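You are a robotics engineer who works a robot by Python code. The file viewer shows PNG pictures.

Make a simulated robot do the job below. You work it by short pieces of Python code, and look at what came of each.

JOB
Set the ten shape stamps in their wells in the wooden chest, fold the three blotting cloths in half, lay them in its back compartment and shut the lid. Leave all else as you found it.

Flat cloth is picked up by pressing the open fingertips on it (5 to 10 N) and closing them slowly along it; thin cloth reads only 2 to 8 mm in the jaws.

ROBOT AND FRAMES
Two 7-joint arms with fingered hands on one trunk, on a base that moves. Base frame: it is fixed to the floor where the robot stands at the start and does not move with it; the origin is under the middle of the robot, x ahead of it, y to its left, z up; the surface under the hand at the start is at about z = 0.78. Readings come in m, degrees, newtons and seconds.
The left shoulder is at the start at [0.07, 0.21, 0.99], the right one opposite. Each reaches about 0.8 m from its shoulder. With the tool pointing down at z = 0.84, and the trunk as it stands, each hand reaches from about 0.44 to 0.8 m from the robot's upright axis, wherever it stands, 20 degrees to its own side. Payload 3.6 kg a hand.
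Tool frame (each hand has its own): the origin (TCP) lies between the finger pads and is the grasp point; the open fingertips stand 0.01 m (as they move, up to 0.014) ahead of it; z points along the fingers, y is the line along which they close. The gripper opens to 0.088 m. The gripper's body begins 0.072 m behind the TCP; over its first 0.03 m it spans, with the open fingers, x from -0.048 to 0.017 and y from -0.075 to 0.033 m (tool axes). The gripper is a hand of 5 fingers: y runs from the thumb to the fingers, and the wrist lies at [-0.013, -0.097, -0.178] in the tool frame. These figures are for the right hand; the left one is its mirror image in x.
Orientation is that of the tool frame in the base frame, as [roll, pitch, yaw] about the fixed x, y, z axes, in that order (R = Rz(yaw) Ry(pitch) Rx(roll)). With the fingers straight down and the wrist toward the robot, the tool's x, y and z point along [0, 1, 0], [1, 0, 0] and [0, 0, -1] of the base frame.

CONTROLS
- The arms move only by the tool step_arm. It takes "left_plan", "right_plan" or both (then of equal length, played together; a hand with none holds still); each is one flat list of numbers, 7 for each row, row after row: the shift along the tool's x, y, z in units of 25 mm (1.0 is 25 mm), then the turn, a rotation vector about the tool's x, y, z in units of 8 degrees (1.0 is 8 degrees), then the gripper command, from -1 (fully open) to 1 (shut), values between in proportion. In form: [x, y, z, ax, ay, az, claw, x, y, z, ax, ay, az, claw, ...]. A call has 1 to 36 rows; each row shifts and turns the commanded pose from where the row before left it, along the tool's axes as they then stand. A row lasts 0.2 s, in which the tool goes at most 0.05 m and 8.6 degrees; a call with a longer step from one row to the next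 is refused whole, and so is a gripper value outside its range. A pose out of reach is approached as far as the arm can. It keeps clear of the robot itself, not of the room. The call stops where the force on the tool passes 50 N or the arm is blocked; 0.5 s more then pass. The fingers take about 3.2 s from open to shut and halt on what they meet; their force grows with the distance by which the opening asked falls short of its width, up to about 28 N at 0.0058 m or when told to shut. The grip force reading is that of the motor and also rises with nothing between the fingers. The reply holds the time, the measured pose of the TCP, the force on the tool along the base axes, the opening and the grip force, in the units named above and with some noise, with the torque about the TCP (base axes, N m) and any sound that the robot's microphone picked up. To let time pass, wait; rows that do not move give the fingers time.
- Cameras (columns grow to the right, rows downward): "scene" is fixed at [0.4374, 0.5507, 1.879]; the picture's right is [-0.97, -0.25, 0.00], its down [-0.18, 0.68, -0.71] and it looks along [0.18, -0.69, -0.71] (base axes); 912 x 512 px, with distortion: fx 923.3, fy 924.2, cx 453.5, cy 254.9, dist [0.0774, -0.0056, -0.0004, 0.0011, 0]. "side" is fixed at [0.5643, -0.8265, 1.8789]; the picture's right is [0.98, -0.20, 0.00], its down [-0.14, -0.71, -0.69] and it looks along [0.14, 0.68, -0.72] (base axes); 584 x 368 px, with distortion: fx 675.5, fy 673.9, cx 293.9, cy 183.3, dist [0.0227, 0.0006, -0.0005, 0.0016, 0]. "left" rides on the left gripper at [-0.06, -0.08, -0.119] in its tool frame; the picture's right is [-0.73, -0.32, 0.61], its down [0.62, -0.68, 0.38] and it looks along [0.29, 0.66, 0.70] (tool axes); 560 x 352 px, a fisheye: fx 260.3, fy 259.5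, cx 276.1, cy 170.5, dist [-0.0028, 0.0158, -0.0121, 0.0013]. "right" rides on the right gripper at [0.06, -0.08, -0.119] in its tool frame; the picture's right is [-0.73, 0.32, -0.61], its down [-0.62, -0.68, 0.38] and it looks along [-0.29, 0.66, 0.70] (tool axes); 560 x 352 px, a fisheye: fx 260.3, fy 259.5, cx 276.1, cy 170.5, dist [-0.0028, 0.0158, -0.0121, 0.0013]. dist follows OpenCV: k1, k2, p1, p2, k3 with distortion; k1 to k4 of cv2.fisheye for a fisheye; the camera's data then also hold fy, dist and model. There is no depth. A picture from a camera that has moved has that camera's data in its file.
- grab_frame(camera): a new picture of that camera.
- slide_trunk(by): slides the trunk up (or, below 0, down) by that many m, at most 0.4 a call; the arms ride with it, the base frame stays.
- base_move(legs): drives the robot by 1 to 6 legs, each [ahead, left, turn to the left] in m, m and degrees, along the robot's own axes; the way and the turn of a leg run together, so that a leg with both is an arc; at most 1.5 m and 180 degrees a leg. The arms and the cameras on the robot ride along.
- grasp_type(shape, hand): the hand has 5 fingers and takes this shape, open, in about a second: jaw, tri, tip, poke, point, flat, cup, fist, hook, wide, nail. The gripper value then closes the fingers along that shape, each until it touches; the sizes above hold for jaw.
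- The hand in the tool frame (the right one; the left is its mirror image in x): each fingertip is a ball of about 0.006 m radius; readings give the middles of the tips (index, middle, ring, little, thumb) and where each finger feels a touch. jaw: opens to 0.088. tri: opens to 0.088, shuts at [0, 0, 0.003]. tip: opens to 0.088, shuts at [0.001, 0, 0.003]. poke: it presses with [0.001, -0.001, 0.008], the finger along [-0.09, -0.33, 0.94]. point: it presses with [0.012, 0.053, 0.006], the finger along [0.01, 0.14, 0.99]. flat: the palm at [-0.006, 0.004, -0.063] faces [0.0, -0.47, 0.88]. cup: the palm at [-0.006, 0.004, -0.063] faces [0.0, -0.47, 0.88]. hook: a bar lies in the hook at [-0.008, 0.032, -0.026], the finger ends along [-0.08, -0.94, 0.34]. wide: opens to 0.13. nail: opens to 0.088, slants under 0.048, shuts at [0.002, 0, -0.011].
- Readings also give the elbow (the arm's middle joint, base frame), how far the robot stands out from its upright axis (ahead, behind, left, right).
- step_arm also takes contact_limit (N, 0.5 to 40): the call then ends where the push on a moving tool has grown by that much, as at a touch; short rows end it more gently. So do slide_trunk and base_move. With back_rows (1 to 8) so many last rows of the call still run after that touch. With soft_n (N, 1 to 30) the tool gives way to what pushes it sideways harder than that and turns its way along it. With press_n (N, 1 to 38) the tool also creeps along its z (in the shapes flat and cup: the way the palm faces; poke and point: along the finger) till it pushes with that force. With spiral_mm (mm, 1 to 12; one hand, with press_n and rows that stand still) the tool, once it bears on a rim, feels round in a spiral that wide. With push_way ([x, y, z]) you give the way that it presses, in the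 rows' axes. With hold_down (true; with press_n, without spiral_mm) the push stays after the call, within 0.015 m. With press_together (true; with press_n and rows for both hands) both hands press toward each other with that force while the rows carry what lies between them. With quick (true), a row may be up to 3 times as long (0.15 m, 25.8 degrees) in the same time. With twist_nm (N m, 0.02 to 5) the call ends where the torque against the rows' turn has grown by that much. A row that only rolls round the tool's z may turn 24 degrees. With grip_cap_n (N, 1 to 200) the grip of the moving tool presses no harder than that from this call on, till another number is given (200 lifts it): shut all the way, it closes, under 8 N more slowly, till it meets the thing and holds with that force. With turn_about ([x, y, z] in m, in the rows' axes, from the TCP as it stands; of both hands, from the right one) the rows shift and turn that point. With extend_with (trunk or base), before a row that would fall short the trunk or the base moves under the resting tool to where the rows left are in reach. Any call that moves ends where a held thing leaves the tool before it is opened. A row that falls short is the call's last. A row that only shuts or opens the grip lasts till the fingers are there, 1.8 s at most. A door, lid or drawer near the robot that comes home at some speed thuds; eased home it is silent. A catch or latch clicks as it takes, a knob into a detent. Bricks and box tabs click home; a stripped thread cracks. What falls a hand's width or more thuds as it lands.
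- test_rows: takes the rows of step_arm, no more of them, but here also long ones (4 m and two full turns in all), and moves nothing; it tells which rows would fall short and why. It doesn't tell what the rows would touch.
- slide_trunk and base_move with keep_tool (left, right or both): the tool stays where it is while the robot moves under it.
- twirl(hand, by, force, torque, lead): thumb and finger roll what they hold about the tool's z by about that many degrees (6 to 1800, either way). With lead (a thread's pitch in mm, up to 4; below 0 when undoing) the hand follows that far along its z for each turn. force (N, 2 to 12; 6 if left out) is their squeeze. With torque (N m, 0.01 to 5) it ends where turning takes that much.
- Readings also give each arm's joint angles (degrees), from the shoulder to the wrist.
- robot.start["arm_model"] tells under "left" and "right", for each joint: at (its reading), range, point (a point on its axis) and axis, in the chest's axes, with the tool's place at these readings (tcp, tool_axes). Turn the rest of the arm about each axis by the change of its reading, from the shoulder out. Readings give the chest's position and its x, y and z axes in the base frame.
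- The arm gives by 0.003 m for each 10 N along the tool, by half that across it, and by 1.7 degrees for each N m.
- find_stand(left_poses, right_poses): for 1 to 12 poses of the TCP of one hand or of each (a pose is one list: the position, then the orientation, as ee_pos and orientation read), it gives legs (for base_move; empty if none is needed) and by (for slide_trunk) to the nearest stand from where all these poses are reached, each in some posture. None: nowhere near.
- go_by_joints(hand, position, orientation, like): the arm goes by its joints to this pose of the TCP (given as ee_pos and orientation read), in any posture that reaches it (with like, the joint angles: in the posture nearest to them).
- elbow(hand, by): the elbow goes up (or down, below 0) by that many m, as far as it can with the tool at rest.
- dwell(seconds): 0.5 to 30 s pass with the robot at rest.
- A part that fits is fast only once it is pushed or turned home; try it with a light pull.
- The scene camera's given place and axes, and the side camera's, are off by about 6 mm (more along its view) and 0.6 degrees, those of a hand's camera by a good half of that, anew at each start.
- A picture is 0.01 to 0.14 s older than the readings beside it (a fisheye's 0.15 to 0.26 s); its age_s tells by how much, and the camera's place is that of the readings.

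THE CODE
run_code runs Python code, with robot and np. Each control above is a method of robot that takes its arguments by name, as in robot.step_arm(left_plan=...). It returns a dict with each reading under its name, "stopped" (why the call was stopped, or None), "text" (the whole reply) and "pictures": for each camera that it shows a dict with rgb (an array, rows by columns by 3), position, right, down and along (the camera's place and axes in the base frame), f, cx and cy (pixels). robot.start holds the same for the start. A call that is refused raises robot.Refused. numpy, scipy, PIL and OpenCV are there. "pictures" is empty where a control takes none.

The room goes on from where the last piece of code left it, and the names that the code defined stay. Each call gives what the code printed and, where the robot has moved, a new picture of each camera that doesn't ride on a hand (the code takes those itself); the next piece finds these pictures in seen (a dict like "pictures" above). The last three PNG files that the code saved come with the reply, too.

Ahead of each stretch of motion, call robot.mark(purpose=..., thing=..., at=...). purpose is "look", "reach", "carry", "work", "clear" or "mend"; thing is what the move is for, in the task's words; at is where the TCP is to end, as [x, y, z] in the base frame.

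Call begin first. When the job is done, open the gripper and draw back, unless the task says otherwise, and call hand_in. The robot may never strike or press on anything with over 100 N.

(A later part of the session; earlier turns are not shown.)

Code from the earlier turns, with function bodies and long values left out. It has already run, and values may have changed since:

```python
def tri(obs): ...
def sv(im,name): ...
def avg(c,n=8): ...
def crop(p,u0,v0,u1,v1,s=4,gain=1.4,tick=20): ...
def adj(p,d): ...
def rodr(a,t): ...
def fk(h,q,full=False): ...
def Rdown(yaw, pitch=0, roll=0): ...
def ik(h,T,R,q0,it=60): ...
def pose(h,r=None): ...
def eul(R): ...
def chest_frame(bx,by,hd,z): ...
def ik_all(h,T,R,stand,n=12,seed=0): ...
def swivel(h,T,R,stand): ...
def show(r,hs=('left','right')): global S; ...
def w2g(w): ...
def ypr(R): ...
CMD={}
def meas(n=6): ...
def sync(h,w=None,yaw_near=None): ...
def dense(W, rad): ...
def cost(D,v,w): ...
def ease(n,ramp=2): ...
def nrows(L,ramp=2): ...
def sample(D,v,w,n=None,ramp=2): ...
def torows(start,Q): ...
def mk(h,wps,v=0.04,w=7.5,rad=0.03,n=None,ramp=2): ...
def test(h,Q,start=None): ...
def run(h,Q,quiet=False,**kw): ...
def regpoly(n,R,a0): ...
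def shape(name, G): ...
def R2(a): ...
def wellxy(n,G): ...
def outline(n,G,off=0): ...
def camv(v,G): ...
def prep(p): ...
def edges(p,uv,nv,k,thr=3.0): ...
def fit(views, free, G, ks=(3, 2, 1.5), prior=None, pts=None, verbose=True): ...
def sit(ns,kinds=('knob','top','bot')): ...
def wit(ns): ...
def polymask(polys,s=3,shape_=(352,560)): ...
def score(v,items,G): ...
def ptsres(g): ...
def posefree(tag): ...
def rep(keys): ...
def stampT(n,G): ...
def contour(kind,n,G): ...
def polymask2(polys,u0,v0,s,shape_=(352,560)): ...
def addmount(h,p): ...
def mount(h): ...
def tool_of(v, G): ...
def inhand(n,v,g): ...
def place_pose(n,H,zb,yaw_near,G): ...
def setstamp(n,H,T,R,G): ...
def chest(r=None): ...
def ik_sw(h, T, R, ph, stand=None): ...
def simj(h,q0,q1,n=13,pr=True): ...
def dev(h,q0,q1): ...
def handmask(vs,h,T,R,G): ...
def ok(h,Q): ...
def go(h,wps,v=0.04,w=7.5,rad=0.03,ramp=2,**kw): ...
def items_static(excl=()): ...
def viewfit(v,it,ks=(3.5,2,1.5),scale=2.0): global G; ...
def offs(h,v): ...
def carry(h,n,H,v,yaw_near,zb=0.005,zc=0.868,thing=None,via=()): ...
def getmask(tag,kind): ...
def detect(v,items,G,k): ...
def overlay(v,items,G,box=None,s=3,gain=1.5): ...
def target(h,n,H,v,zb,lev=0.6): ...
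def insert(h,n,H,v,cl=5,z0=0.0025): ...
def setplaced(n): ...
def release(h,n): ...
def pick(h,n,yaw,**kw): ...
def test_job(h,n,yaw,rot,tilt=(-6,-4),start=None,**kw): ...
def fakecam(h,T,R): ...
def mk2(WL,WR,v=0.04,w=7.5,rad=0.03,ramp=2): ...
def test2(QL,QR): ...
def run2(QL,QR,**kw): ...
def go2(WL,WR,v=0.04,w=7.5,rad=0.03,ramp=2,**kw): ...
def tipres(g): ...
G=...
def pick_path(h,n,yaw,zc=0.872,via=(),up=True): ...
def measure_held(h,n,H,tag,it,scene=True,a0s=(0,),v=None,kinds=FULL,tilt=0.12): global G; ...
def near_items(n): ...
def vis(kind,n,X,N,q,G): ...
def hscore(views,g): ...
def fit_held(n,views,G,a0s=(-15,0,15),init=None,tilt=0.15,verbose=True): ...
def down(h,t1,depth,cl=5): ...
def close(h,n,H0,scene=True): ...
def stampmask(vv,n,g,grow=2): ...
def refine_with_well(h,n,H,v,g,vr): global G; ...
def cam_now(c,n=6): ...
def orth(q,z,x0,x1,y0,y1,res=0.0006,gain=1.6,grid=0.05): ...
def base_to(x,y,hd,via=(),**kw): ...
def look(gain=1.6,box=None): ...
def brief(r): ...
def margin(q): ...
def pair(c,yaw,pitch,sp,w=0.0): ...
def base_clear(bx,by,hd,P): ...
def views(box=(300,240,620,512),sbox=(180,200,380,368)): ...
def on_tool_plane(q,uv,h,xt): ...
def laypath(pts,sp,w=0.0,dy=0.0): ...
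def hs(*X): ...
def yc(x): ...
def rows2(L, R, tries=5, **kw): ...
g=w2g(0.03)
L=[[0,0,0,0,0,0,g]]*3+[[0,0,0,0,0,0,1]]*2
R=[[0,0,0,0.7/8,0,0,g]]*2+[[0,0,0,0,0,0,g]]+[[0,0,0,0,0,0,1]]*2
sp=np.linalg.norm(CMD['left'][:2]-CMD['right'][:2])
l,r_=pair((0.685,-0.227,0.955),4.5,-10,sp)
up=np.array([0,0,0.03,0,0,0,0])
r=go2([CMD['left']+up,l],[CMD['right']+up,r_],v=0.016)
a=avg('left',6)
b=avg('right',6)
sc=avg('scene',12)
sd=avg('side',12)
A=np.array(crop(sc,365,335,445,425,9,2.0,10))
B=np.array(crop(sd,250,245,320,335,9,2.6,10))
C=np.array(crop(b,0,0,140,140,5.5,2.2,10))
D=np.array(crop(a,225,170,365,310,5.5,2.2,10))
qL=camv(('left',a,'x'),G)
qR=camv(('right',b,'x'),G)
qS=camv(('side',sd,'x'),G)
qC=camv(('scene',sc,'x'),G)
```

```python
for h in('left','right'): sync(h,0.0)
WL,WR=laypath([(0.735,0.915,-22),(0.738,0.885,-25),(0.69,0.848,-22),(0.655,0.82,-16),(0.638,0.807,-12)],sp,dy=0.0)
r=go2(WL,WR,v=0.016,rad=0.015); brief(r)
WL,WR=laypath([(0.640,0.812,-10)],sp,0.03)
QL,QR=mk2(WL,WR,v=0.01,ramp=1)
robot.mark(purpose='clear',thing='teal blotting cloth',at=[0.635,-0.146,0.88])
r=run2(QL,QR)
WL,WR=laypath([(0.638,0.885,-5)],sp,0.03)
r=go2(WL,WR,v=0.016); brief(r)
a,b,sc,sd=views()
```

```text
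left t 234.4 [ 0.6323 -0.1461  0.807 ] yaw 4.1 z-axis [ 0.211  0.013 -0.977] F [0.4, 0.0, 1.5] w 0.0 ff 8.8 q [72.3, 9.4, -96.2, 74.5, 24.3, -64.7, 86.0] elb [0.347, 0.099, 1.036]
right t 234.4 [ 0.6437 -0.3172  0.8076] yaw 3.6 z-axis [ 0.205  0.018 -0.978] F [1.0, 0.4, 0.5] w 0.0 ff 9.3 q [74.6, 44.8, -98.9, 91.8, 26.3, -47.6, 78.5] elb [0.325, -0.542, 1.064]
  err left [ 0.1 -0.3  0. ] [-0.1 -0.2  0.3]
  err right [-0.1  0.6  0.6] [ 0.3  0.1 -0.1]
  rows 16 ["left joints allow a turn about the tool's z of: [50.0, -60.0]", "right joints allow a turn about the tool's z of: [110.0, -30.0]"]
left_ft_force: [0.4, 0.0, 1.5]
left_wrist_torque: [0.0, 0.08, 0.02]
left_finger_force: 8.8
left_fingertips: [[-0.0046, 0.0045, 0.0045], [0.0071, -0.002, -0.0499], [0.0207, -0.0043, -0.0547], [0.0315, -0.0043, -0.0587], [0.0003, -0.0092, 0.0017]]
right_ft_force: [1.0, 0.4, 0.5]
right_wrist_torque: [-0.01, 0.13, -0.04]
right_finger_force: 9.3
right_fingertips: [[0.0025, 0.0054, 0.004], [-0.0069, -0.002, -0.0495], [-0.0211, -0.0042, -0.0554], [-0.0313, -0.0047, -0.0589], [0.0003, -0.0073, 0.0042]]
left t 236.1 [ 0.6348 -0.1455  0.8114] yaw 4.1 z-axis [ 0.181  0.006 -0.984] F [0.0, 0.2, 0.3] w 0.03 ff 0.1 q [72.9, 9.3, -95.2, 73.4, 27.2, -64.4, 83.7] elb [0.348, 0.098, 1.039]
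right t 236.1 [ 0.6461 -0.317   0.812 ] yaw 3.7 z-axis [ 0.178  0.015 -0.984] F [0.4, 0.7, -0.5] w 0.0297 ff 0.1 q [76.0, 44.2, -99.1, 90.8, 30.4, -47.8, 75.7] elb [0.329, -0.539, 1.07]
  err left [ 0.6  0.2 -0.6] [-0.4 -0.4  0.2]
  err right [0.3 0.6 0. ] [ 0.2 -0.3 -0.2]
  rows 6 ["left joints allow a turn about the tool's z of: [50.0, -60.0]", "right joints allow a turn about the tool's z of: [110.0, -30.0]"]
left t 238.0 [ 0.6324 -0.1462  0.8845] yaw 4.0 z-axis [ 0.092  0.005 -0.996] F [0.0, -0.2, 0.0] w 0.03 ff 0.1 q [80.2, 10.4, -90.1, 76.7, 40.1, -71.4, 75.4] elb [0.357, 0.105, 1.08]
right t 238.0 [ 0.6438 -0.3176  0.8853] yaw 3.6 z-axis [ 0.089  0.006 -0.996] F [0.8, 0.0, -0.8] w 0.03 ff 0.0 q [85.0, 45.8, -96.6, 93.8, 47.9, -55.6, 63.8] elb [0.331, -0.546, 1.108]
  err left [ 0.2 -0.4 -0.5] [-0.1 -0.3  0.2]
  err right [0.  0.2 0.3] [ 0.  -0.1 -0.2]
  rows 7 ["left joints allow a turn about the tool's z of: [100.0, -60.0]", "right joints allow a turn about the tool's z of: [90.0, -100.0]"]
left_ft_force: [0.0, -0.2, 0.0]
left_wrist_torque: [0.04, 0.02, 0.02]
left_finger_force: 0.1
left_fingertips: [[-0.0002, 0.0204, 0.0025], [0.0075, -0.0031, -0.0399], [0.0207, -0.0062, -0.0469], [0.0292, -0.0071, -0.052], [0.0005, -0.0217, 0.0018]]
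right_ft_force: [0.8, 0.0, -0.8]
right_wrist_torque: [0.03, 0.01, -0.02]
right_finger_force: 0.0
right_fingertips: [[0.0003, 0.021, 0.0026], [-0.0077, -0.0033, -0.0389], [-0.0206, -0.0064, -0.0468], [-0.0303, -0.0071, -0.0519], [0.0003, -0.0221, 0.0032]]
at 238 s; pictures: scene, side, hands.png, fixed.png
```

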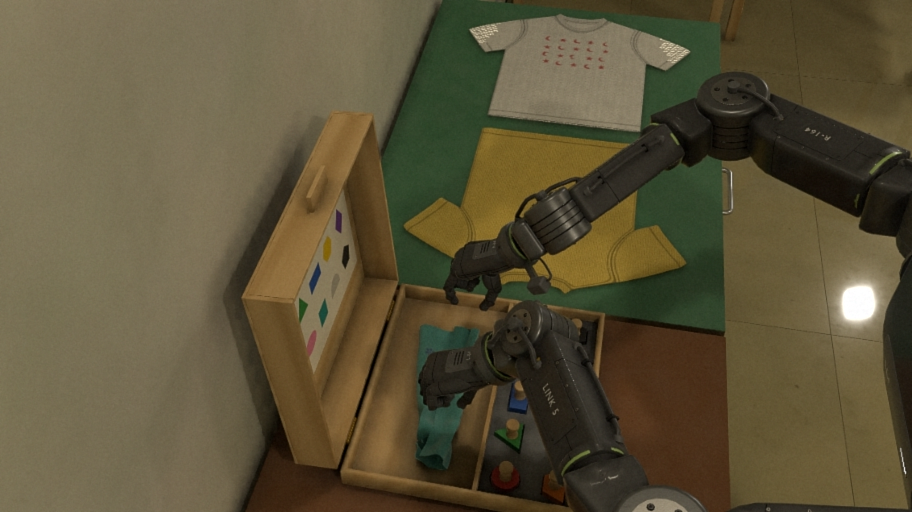

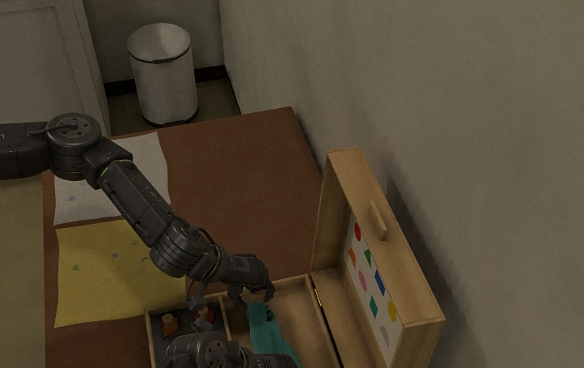

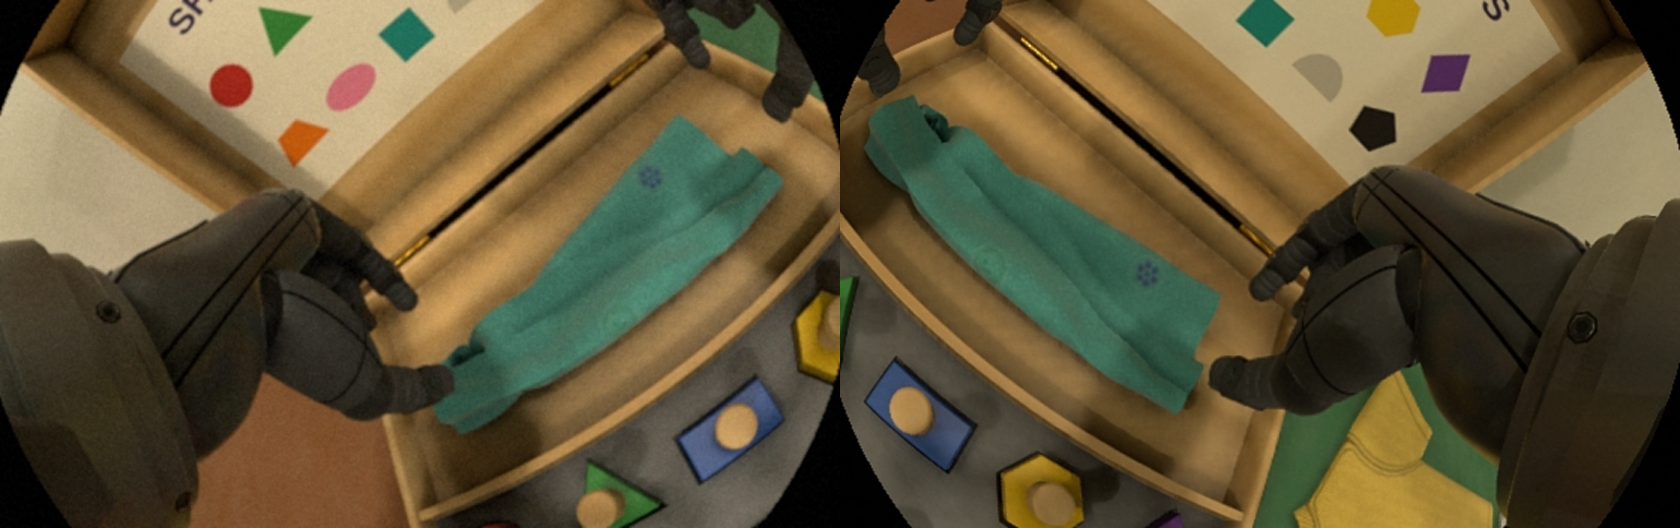

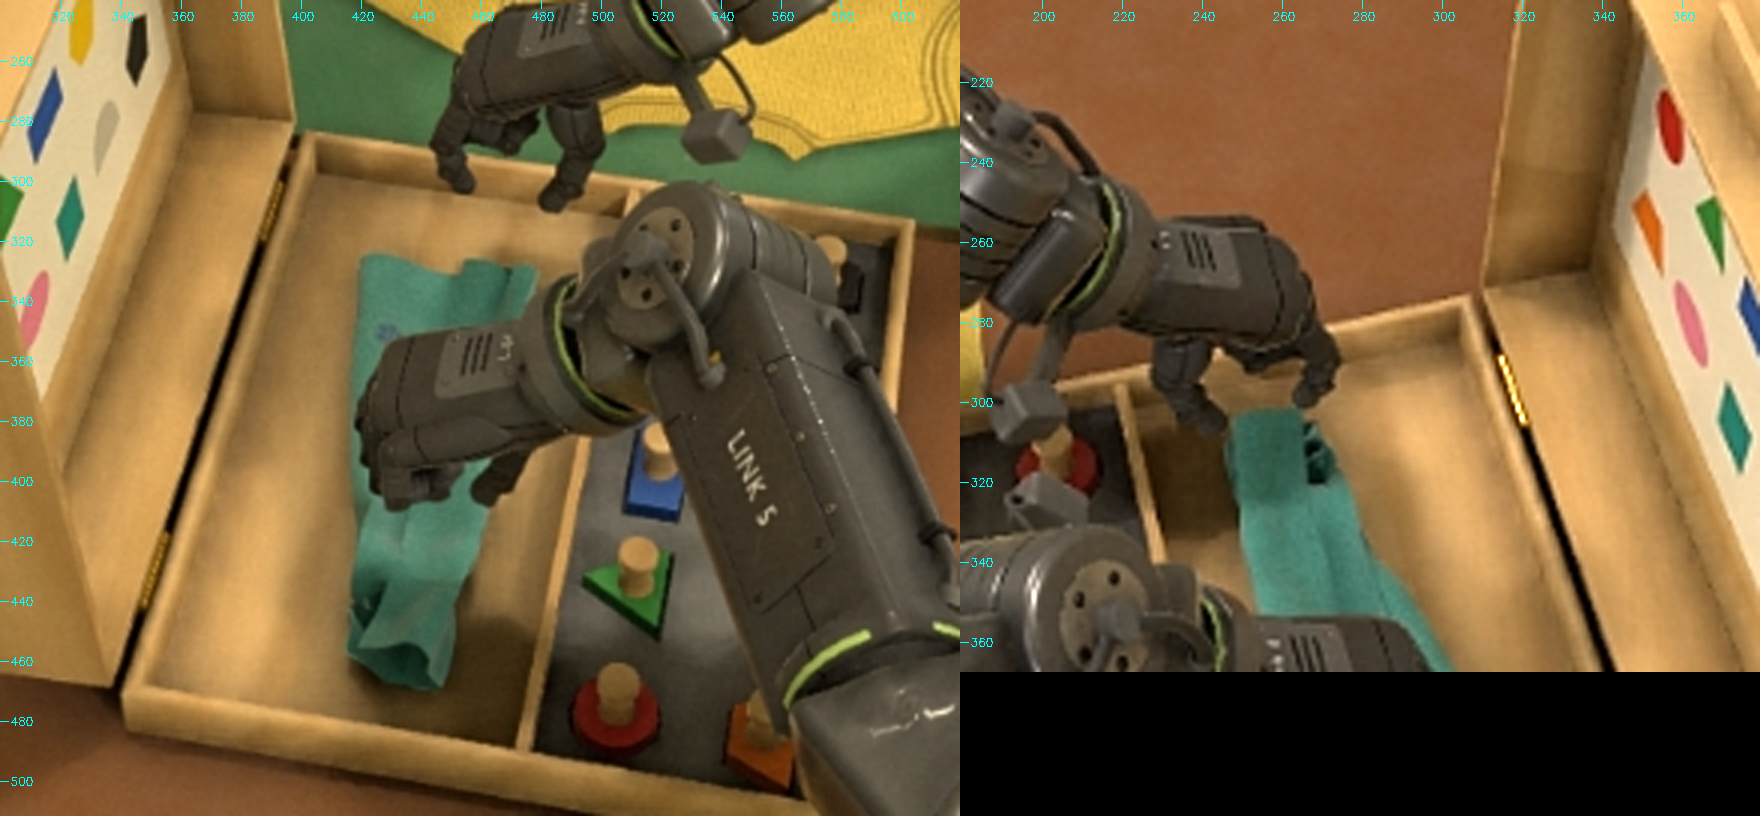

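```python
a=avg('left',10); b=avg('right',10); sc=avg('scene',16); sd=avg('side',16)
A=np.array(crop(sc,400,405,470,480,11,2.2,10)); B=np.array(crop(sc,410,315,490,365,11,2.0,10))
sv(hs(A,B),'z1.png')
C=np.array(crop(b,5,50,105,150,8,2.4,10)); D=np.array(crop(a,275,195,375,295,8,2.4,10))
sv(hs(C,D),'z2.png')
C=np.array(crop(b,165,170,275,280,7,2.4,10)); D=np.array(crop(a,420,65,530,175,7,2.4,10))
sv(hs(C,D),'z3.png')
```

```text
at 238 s; pictures: z1.png, z2.png, z3.png
```

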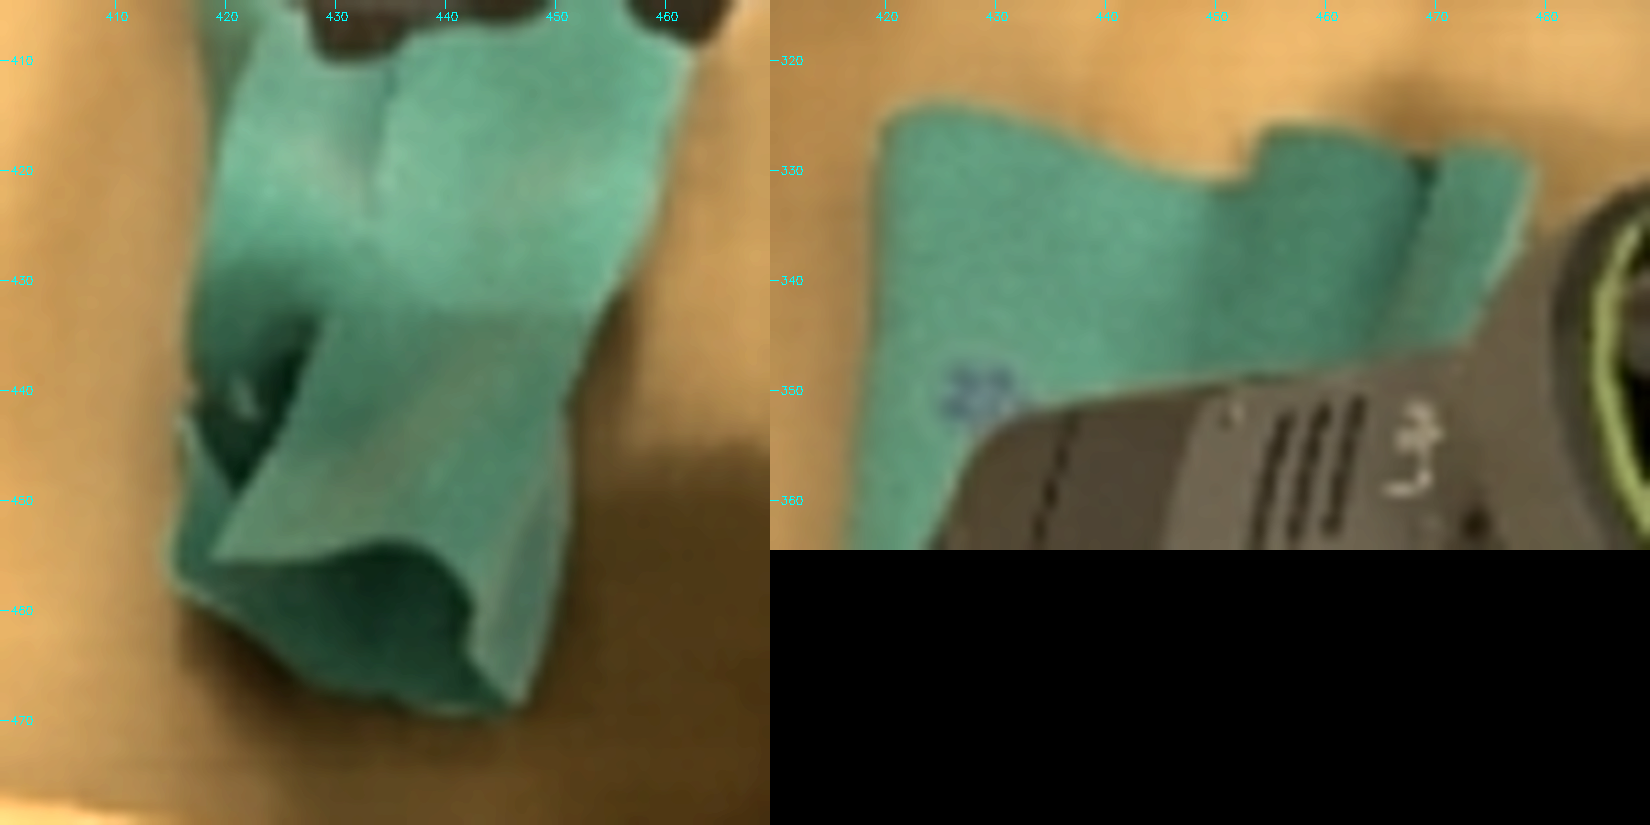

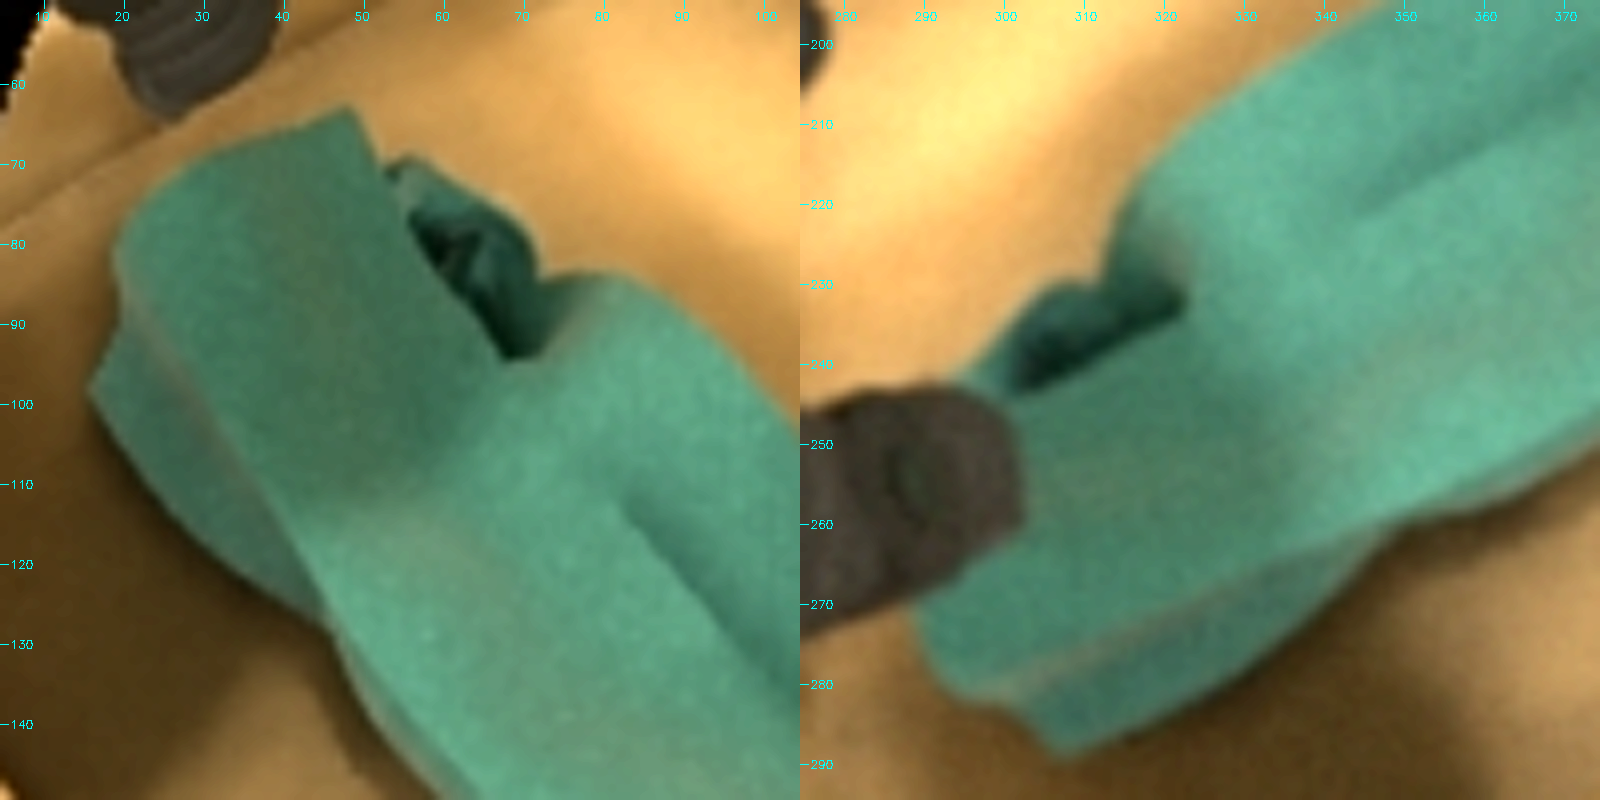

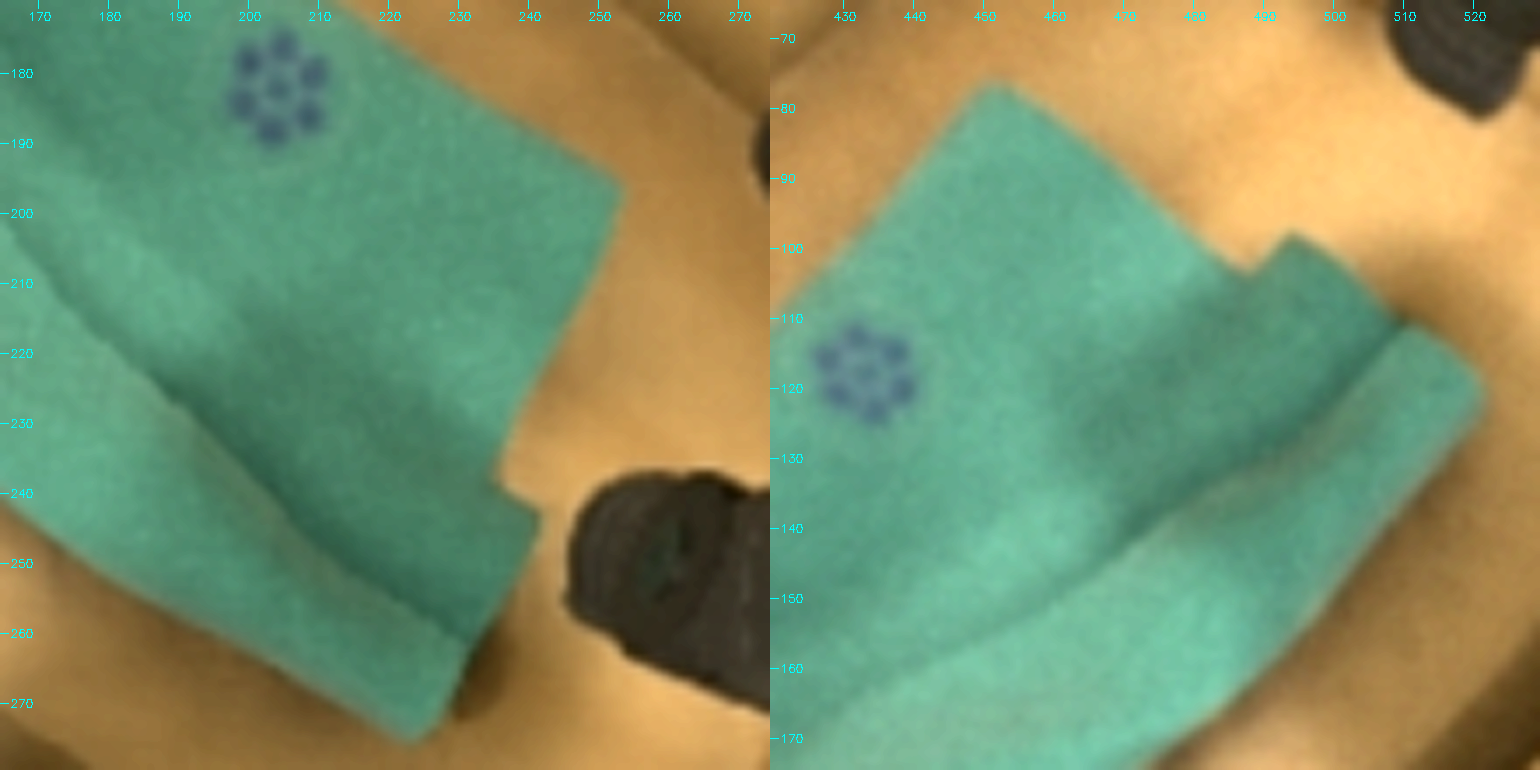

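```python
qL=camv(('left',a,'x'),G); qR=camv(('right',b,'x'),G); qS=camv(('side',sd,'x'),G); qC=camv(('scene',sc,'x'),G)
print('FL',tri([(qC,(418.7,455.5)),(qR,(48,63))]))
print('top',tri([(qC,(434,454)),(qR,(28,70))]))
print('back',tri([(qC,(442,460)),(qR,(19,82)),(qL,(294,282))]))
print('floor',tri([(qC,(446.5,469)),(qR,(16,98)),(qL,(307,289))]))
print('farlow',tri([(qC,(415.5,457)),(qR,(55,69.5))]))
print('edge in',tri([(qC,(428.5,433.5)),(qR,(68,94.5)),(qL,(322.5,233))]))
print('NR',tri([(qC,(455,326)),(qR,(242,243)),(qL,(494,98))]))
print('FR',tri([(qC,(471,328)),(qR,(231,262)),(qL,(510.5,110.5))]))
print('hemfoldR',tri([(qC,(478.5,329)),(qR,(224,275.5)),(qL,(522,121))]))
print('foldR',tri([(qC,(421,325)),(qR,(253.5,196)),(qL,(451,76))]))
sv(np.array(crop(sd,235,290,295,350,12,2.8,10)),'z1.png')
```

```text
FL (array([ 0.6555, -0.0996,  0.816 ]), [0.0005, 0.0005])
top (array([ 0.6338, -0.102 ,  0.8231]), [0.0009, 0.0009])
back (array([ 0.623 , -0.1018,  0.8138]), [0.0008, 0.0009, 0.0014])
floor (array([ 0.6179, -0.1016,  0.7959]), [0.0005, 0.0017, 0.0016])
farlow (array([ 0.6617, -0.1026,  0.8063]), [0.0013, 0.0013])
edge in (array([ 0.6533, -0.1401,  0.8098]), [0.0005, 0.0015, 0.0014])
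NR (array([ 0.6681, -0.342 ,  0.8001]), [0.0002, 0.0013, 0.0015])
FR (array([ 0.6423, -0.3376,  0.8084]), [0.0, 0.0008, 0.0008])
hemfoldR (array([ 0.6301, -0.3393,  0.8058]), [0.0016, 0.0007, 0.0016])
foldR (array([ 0.7181, -0.3293,  0.8029]), [0.0006, 0.0015, 0.0017])
at 238 s; pictures: z1.png
```

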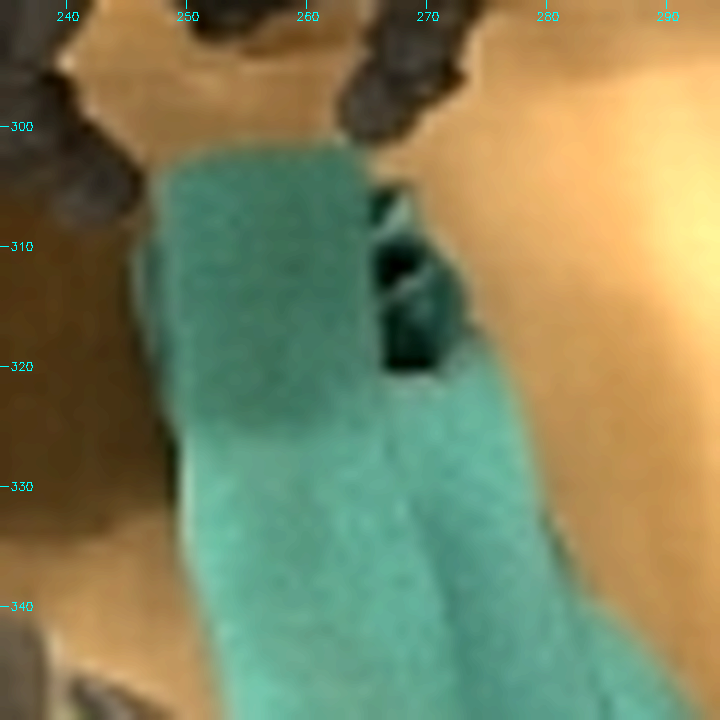

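```python
robot.mark(purpose='mend',thing='teal blotting cloth',at=[0.639,-0.112,0.816])
r=go('left',[np.r_[0.639,-0.112,0.85,4,0,0,0.043],np.r_[0.639,-0.112,0.8155,4,0,0,0.043]],v=0.014,rad=0.012)
a,b=look()
```

```text
left t 240.1 [ 0.6395 -0.1122  0.815 ] yaw 4.1 z-axis [ 0.004 -0.007 -1.   ] F [-0.1, 0.0, 0.2] w 0.0421 ff 0.0 q [74.5, 11.8, -91.7, 68.9, 42.2, -63.1, 70.4] elb [0.349, 0.112, 1.051]
  err mm [ 0.5 -0.2 -0.5] deg [-0.38 -0.23  0.1 ] rows 8
   ["left joints allow a turn about the tool's z of: [80.0, -60.0]"]
at 240 s; pictures: scene, side, hands.png
```

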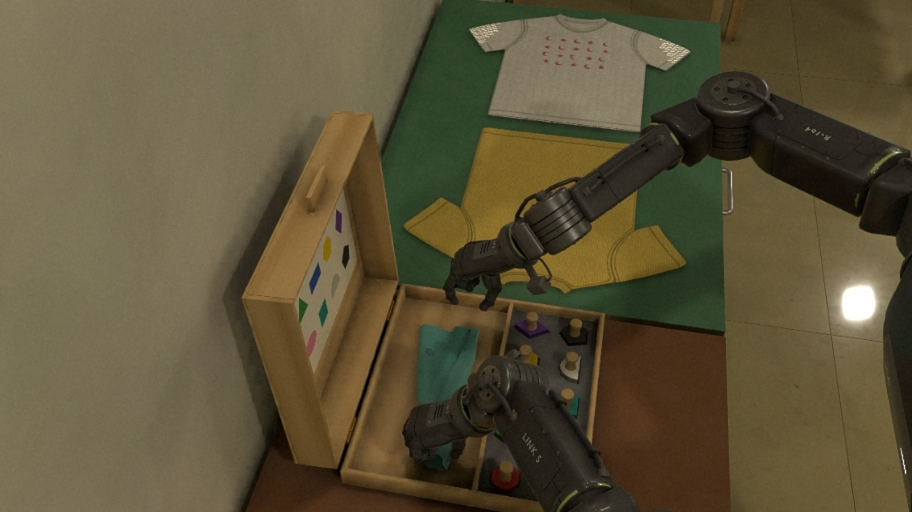

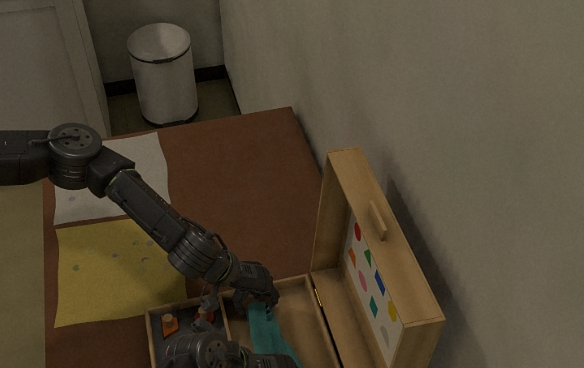

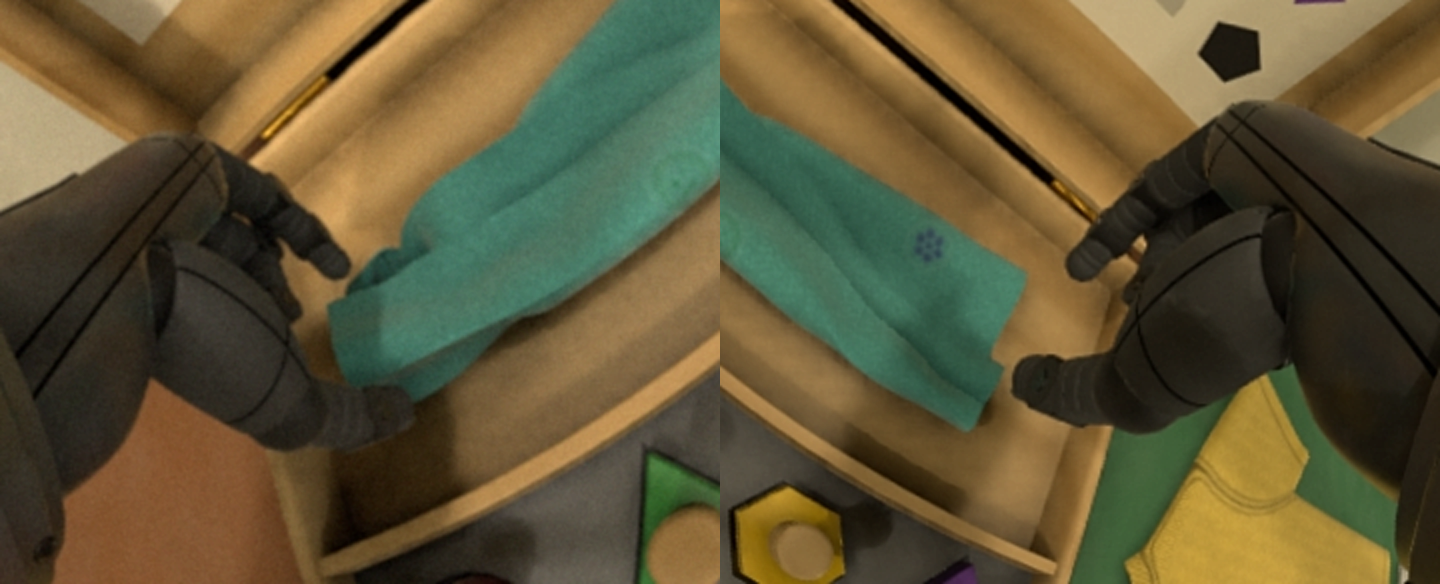

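```python
r=robot.step_arm(left_plan=[0,0,0,0,0,0,1]*2); show(r,('left',)); brief(r)
CMD['left'][6]=0
a0=avg('left',3); b0=avg('right',3)
r=go('left',[CMD['left']+np.array([-0.003,-0.01,0.06,0,-8,0,0])],v=0.012)
a,b,sc,sd=views()
sv(hs(np.array(crop(a0,200,140,400,320,4,2,0)),np.array(crop(a,200,140,400,320,4,2,0))),'z1.png')
```

```text
left t 243.3 [ 0.6395 -0.1121  0.815 ] yaw 4.1 z-axis [ 0.004 -0.007 -1.   ] F [0.0, -0.2, 0.4] w 0.0 ff 9.4 q [74.5, 11.8, -91.7, 68.9, 42.2, -63.1, 70.4] elb [0.349, 0.112, 1.051]
left_ft_force: [0.0, -0.2, 0.4]
left_mean force: [-0.06, -0.06, 0.39]
left_wrist_torque: [0.05, 0.04, 0.04]
left_finger_force: 9.4
left_fingertips: [[-0.0019, 0.0068, 0.0051], [0.007, -0.0029, -0.047], [0.0216, -0.0058, -0.0519], [0.03, -0.0075, -0.0575], [-0.0006, -0.004, 0.0039]]
right_ft_force: [0.8, 0.4, -0.5]
right_mean force: [0.69, 0.17, -0.75]
right_wrist_torque: [-0.02, 0.03, -0.05]
right_finger_force: 0.0
right_fingertips: [[0.0003, 0.021, 0.0026], [-0.0077, -0.0033, -0.0389], [-0.0206, -0.0064, -0.0468], [-0.0303, -0.0071, -0.0519], [0.0003, -0.0221, 0.0032]]
left t 245.4 [ 0.6362 -0.1218  0.8749] yaw 4.0 z-axis [ 0.139  0.01  -0.99 ] F [0.3, 0.3, 0.4] w 0.0 ff 8.7 q [78.2, 14.4, -90.3, 79.9, 35.5, -69.7, 76.5] elb [0.351, 0.126, 1.071]
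  err mm [ 0.2  0.2 -0.6] deg [-0.  0.  0.] rows 8
   ["left joints allow a turn about the tool's z of: [100.0, -70.0]"]
at 245 s; pictures: scene, side, hands.png, fixed.png, z1.png
```

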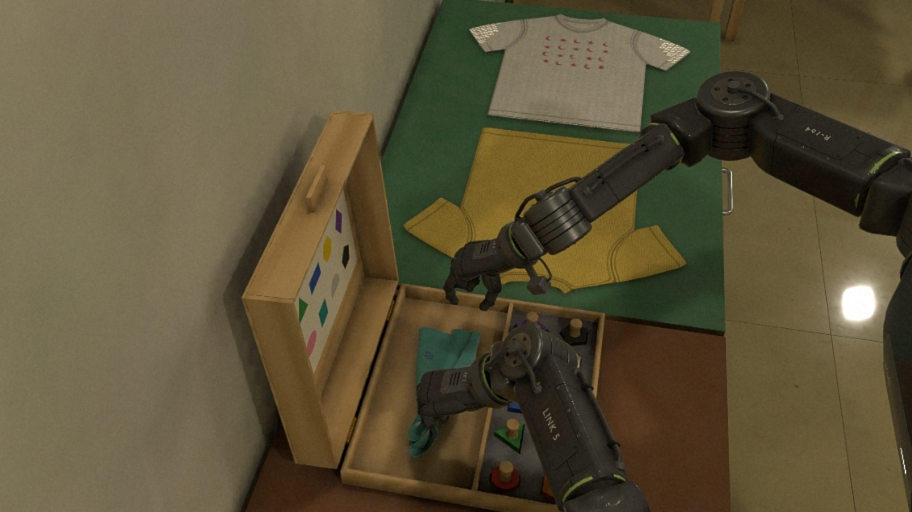

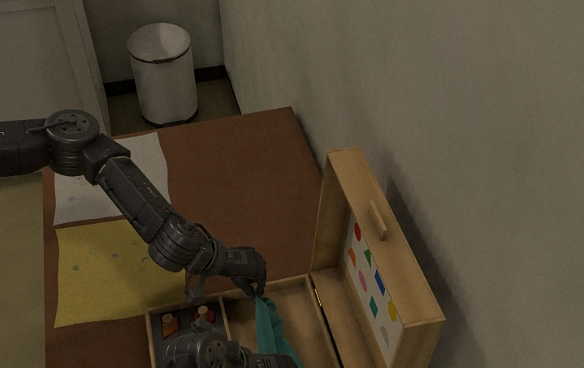

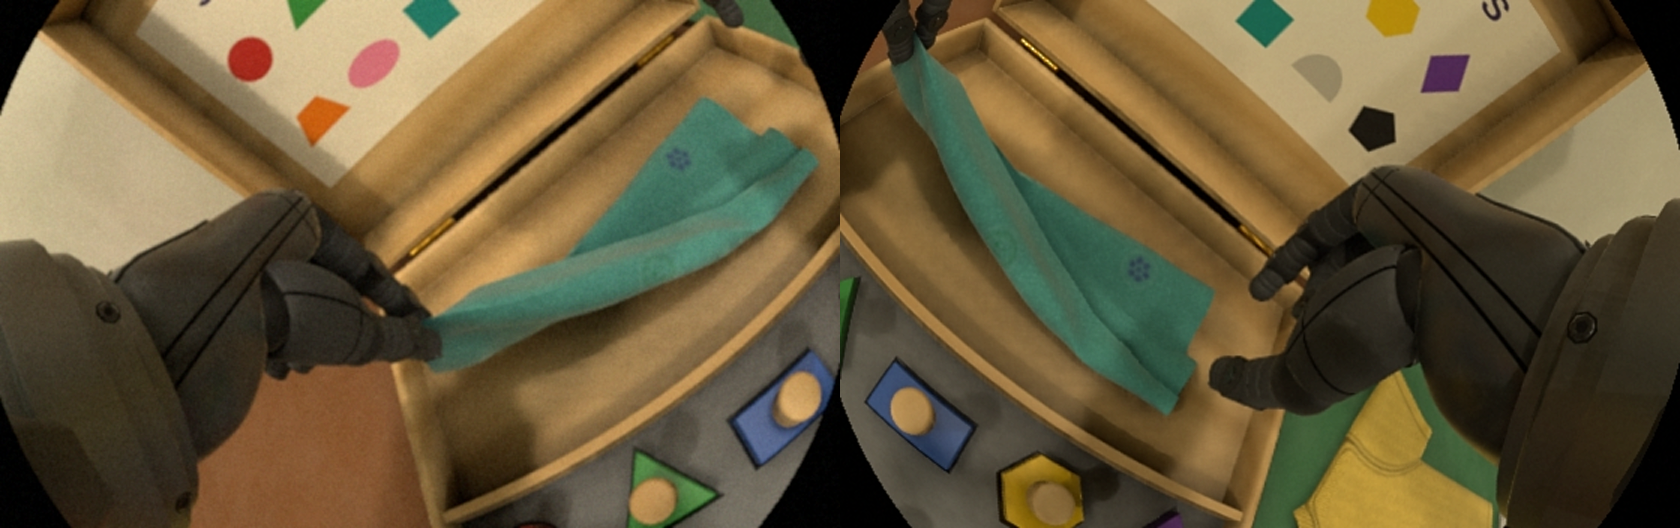

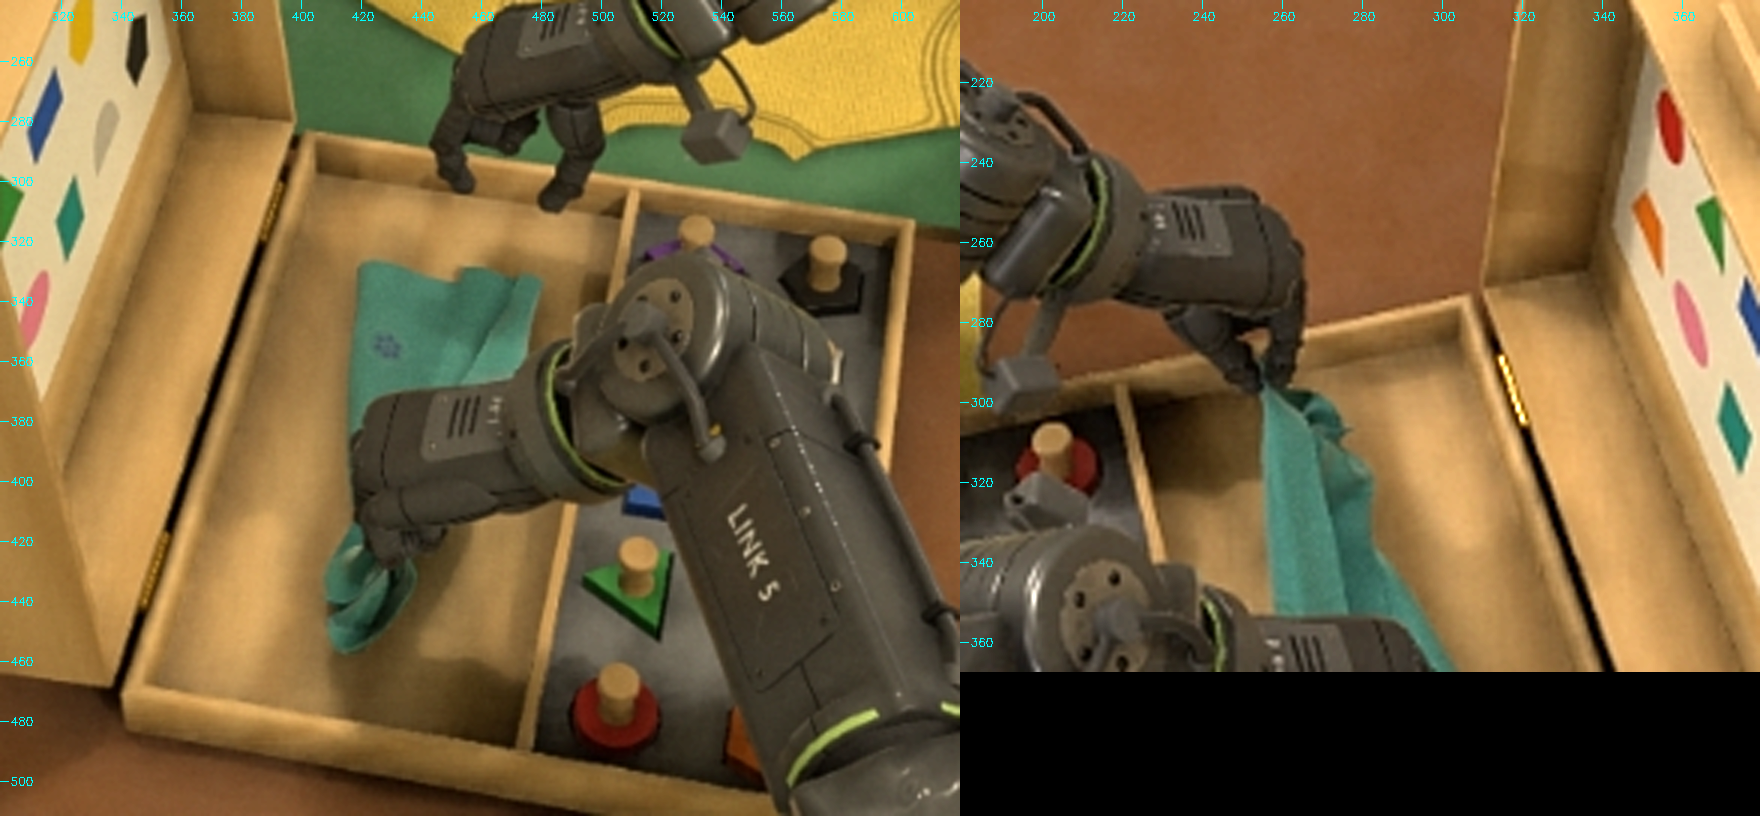

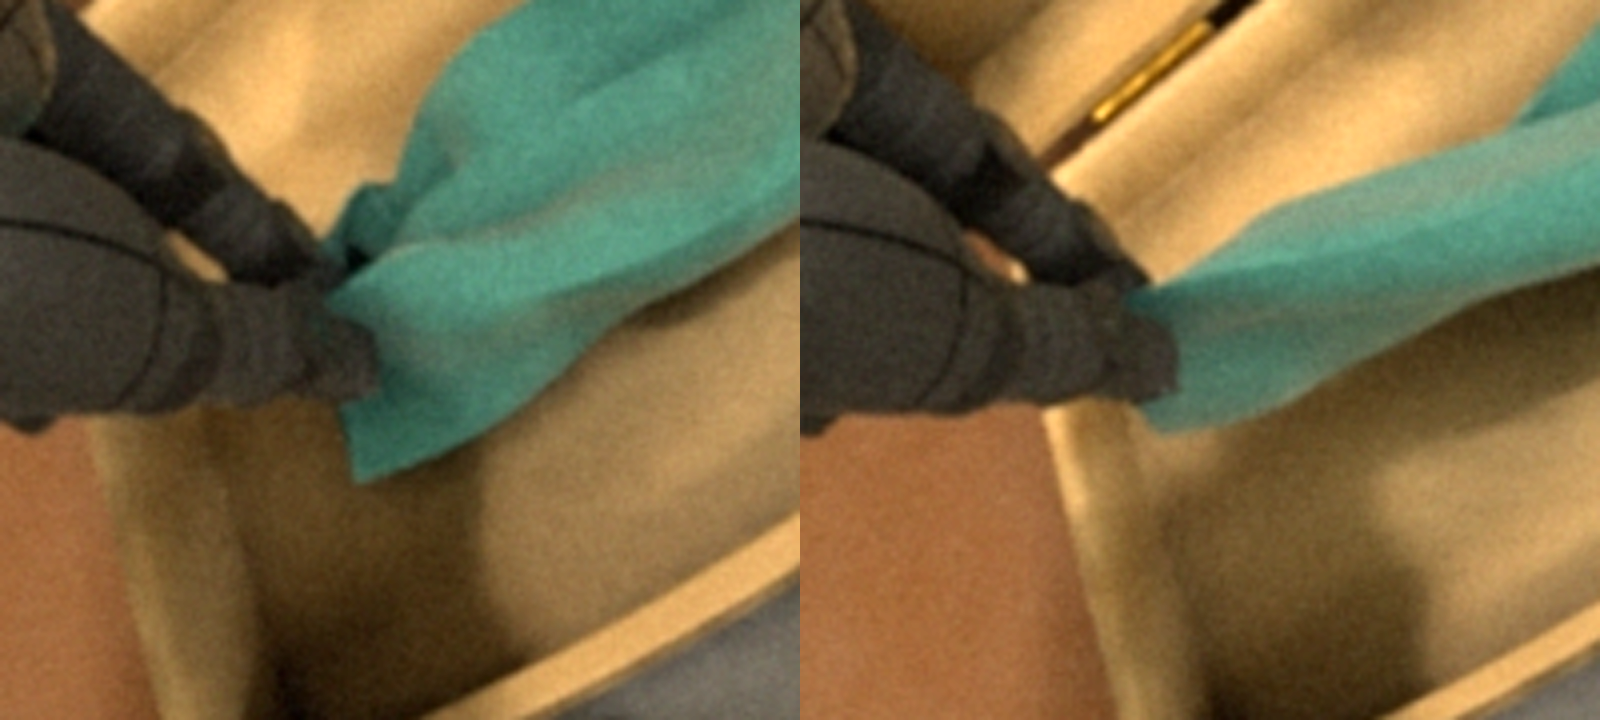

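```python
for tgt in [np.r_[0.68,-0.13,1.15,4,-45,0,0],np.r_[0.68,-0.13,1.15,4,-60,0,0]]:
    print([ (ph,ik_sw('left',tgt[:3],Rdown(*tgt[3:6]),ph)[0].round()) for ph in (80,110,140)])
tgt=np.r_[0.68,-0.13,1.15,4,-45,0,0]
r=go('left',[np.r_[0.665,-0.14,0.98,4,-22,0,0],tgt],v=0.03)
def views2():
    a=avg('left',4); b=avg('right',4); sv(np.hstack([crop(a,0,0,560,352,1.5,1.6,0),crop(b,0,0,560,352,1.5,1.6,0)]),'hands.png')
    sc=avg('scene',6); sd=avg('side',8)
    sv(hs(np.array(crop(sc,280,200,560,500,3,1.7,20)),np.array(crop(sd,190,150,390,368,4,2.2,20))),'fixed.png'); return a,b,sc,sd
a,b,sc,sd=views2()
```

```text
[(80, array([104.,  15., -95.,  87.,  22., -72.,  88.])), (110, array([ 83.,  12., -68.,  87.,   6., -77.,  67.])), (140, array([ 67.,   0., -43.,  87., -11., -76.,  45.]))]
[(80, array([ 99.,  16., -98.,  91.,   0., -76.,  97.])), (110, array([ 78.,  14., -71.,  91., -14., -73.,  75.])), (140, array([ 60.,   3., -46.,  91., -27., -65.,  53.]))]
left t 248.2 [ 0.6791 -0.1292  1.1496] yaw 4.1 z-axis [ 0.705  0.053 -0.707] F [-0.9, 0.6, 1.0] w 0.0 ff 8.9 q [97.9, 15.4, -86.3, 88.3, 17.3, -75.1, 81.6] elb [0.353, 0.131, 1.175]
  err mm [-0.9  0.8 -0.4] deg [0.1  0.01 0.2 ] rows 12
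   ["left joints allow a turn about the tool's z of: [60.0, -10.0]"]
at 250 s; pictures: scene, side, hands.png, fixed.png
```

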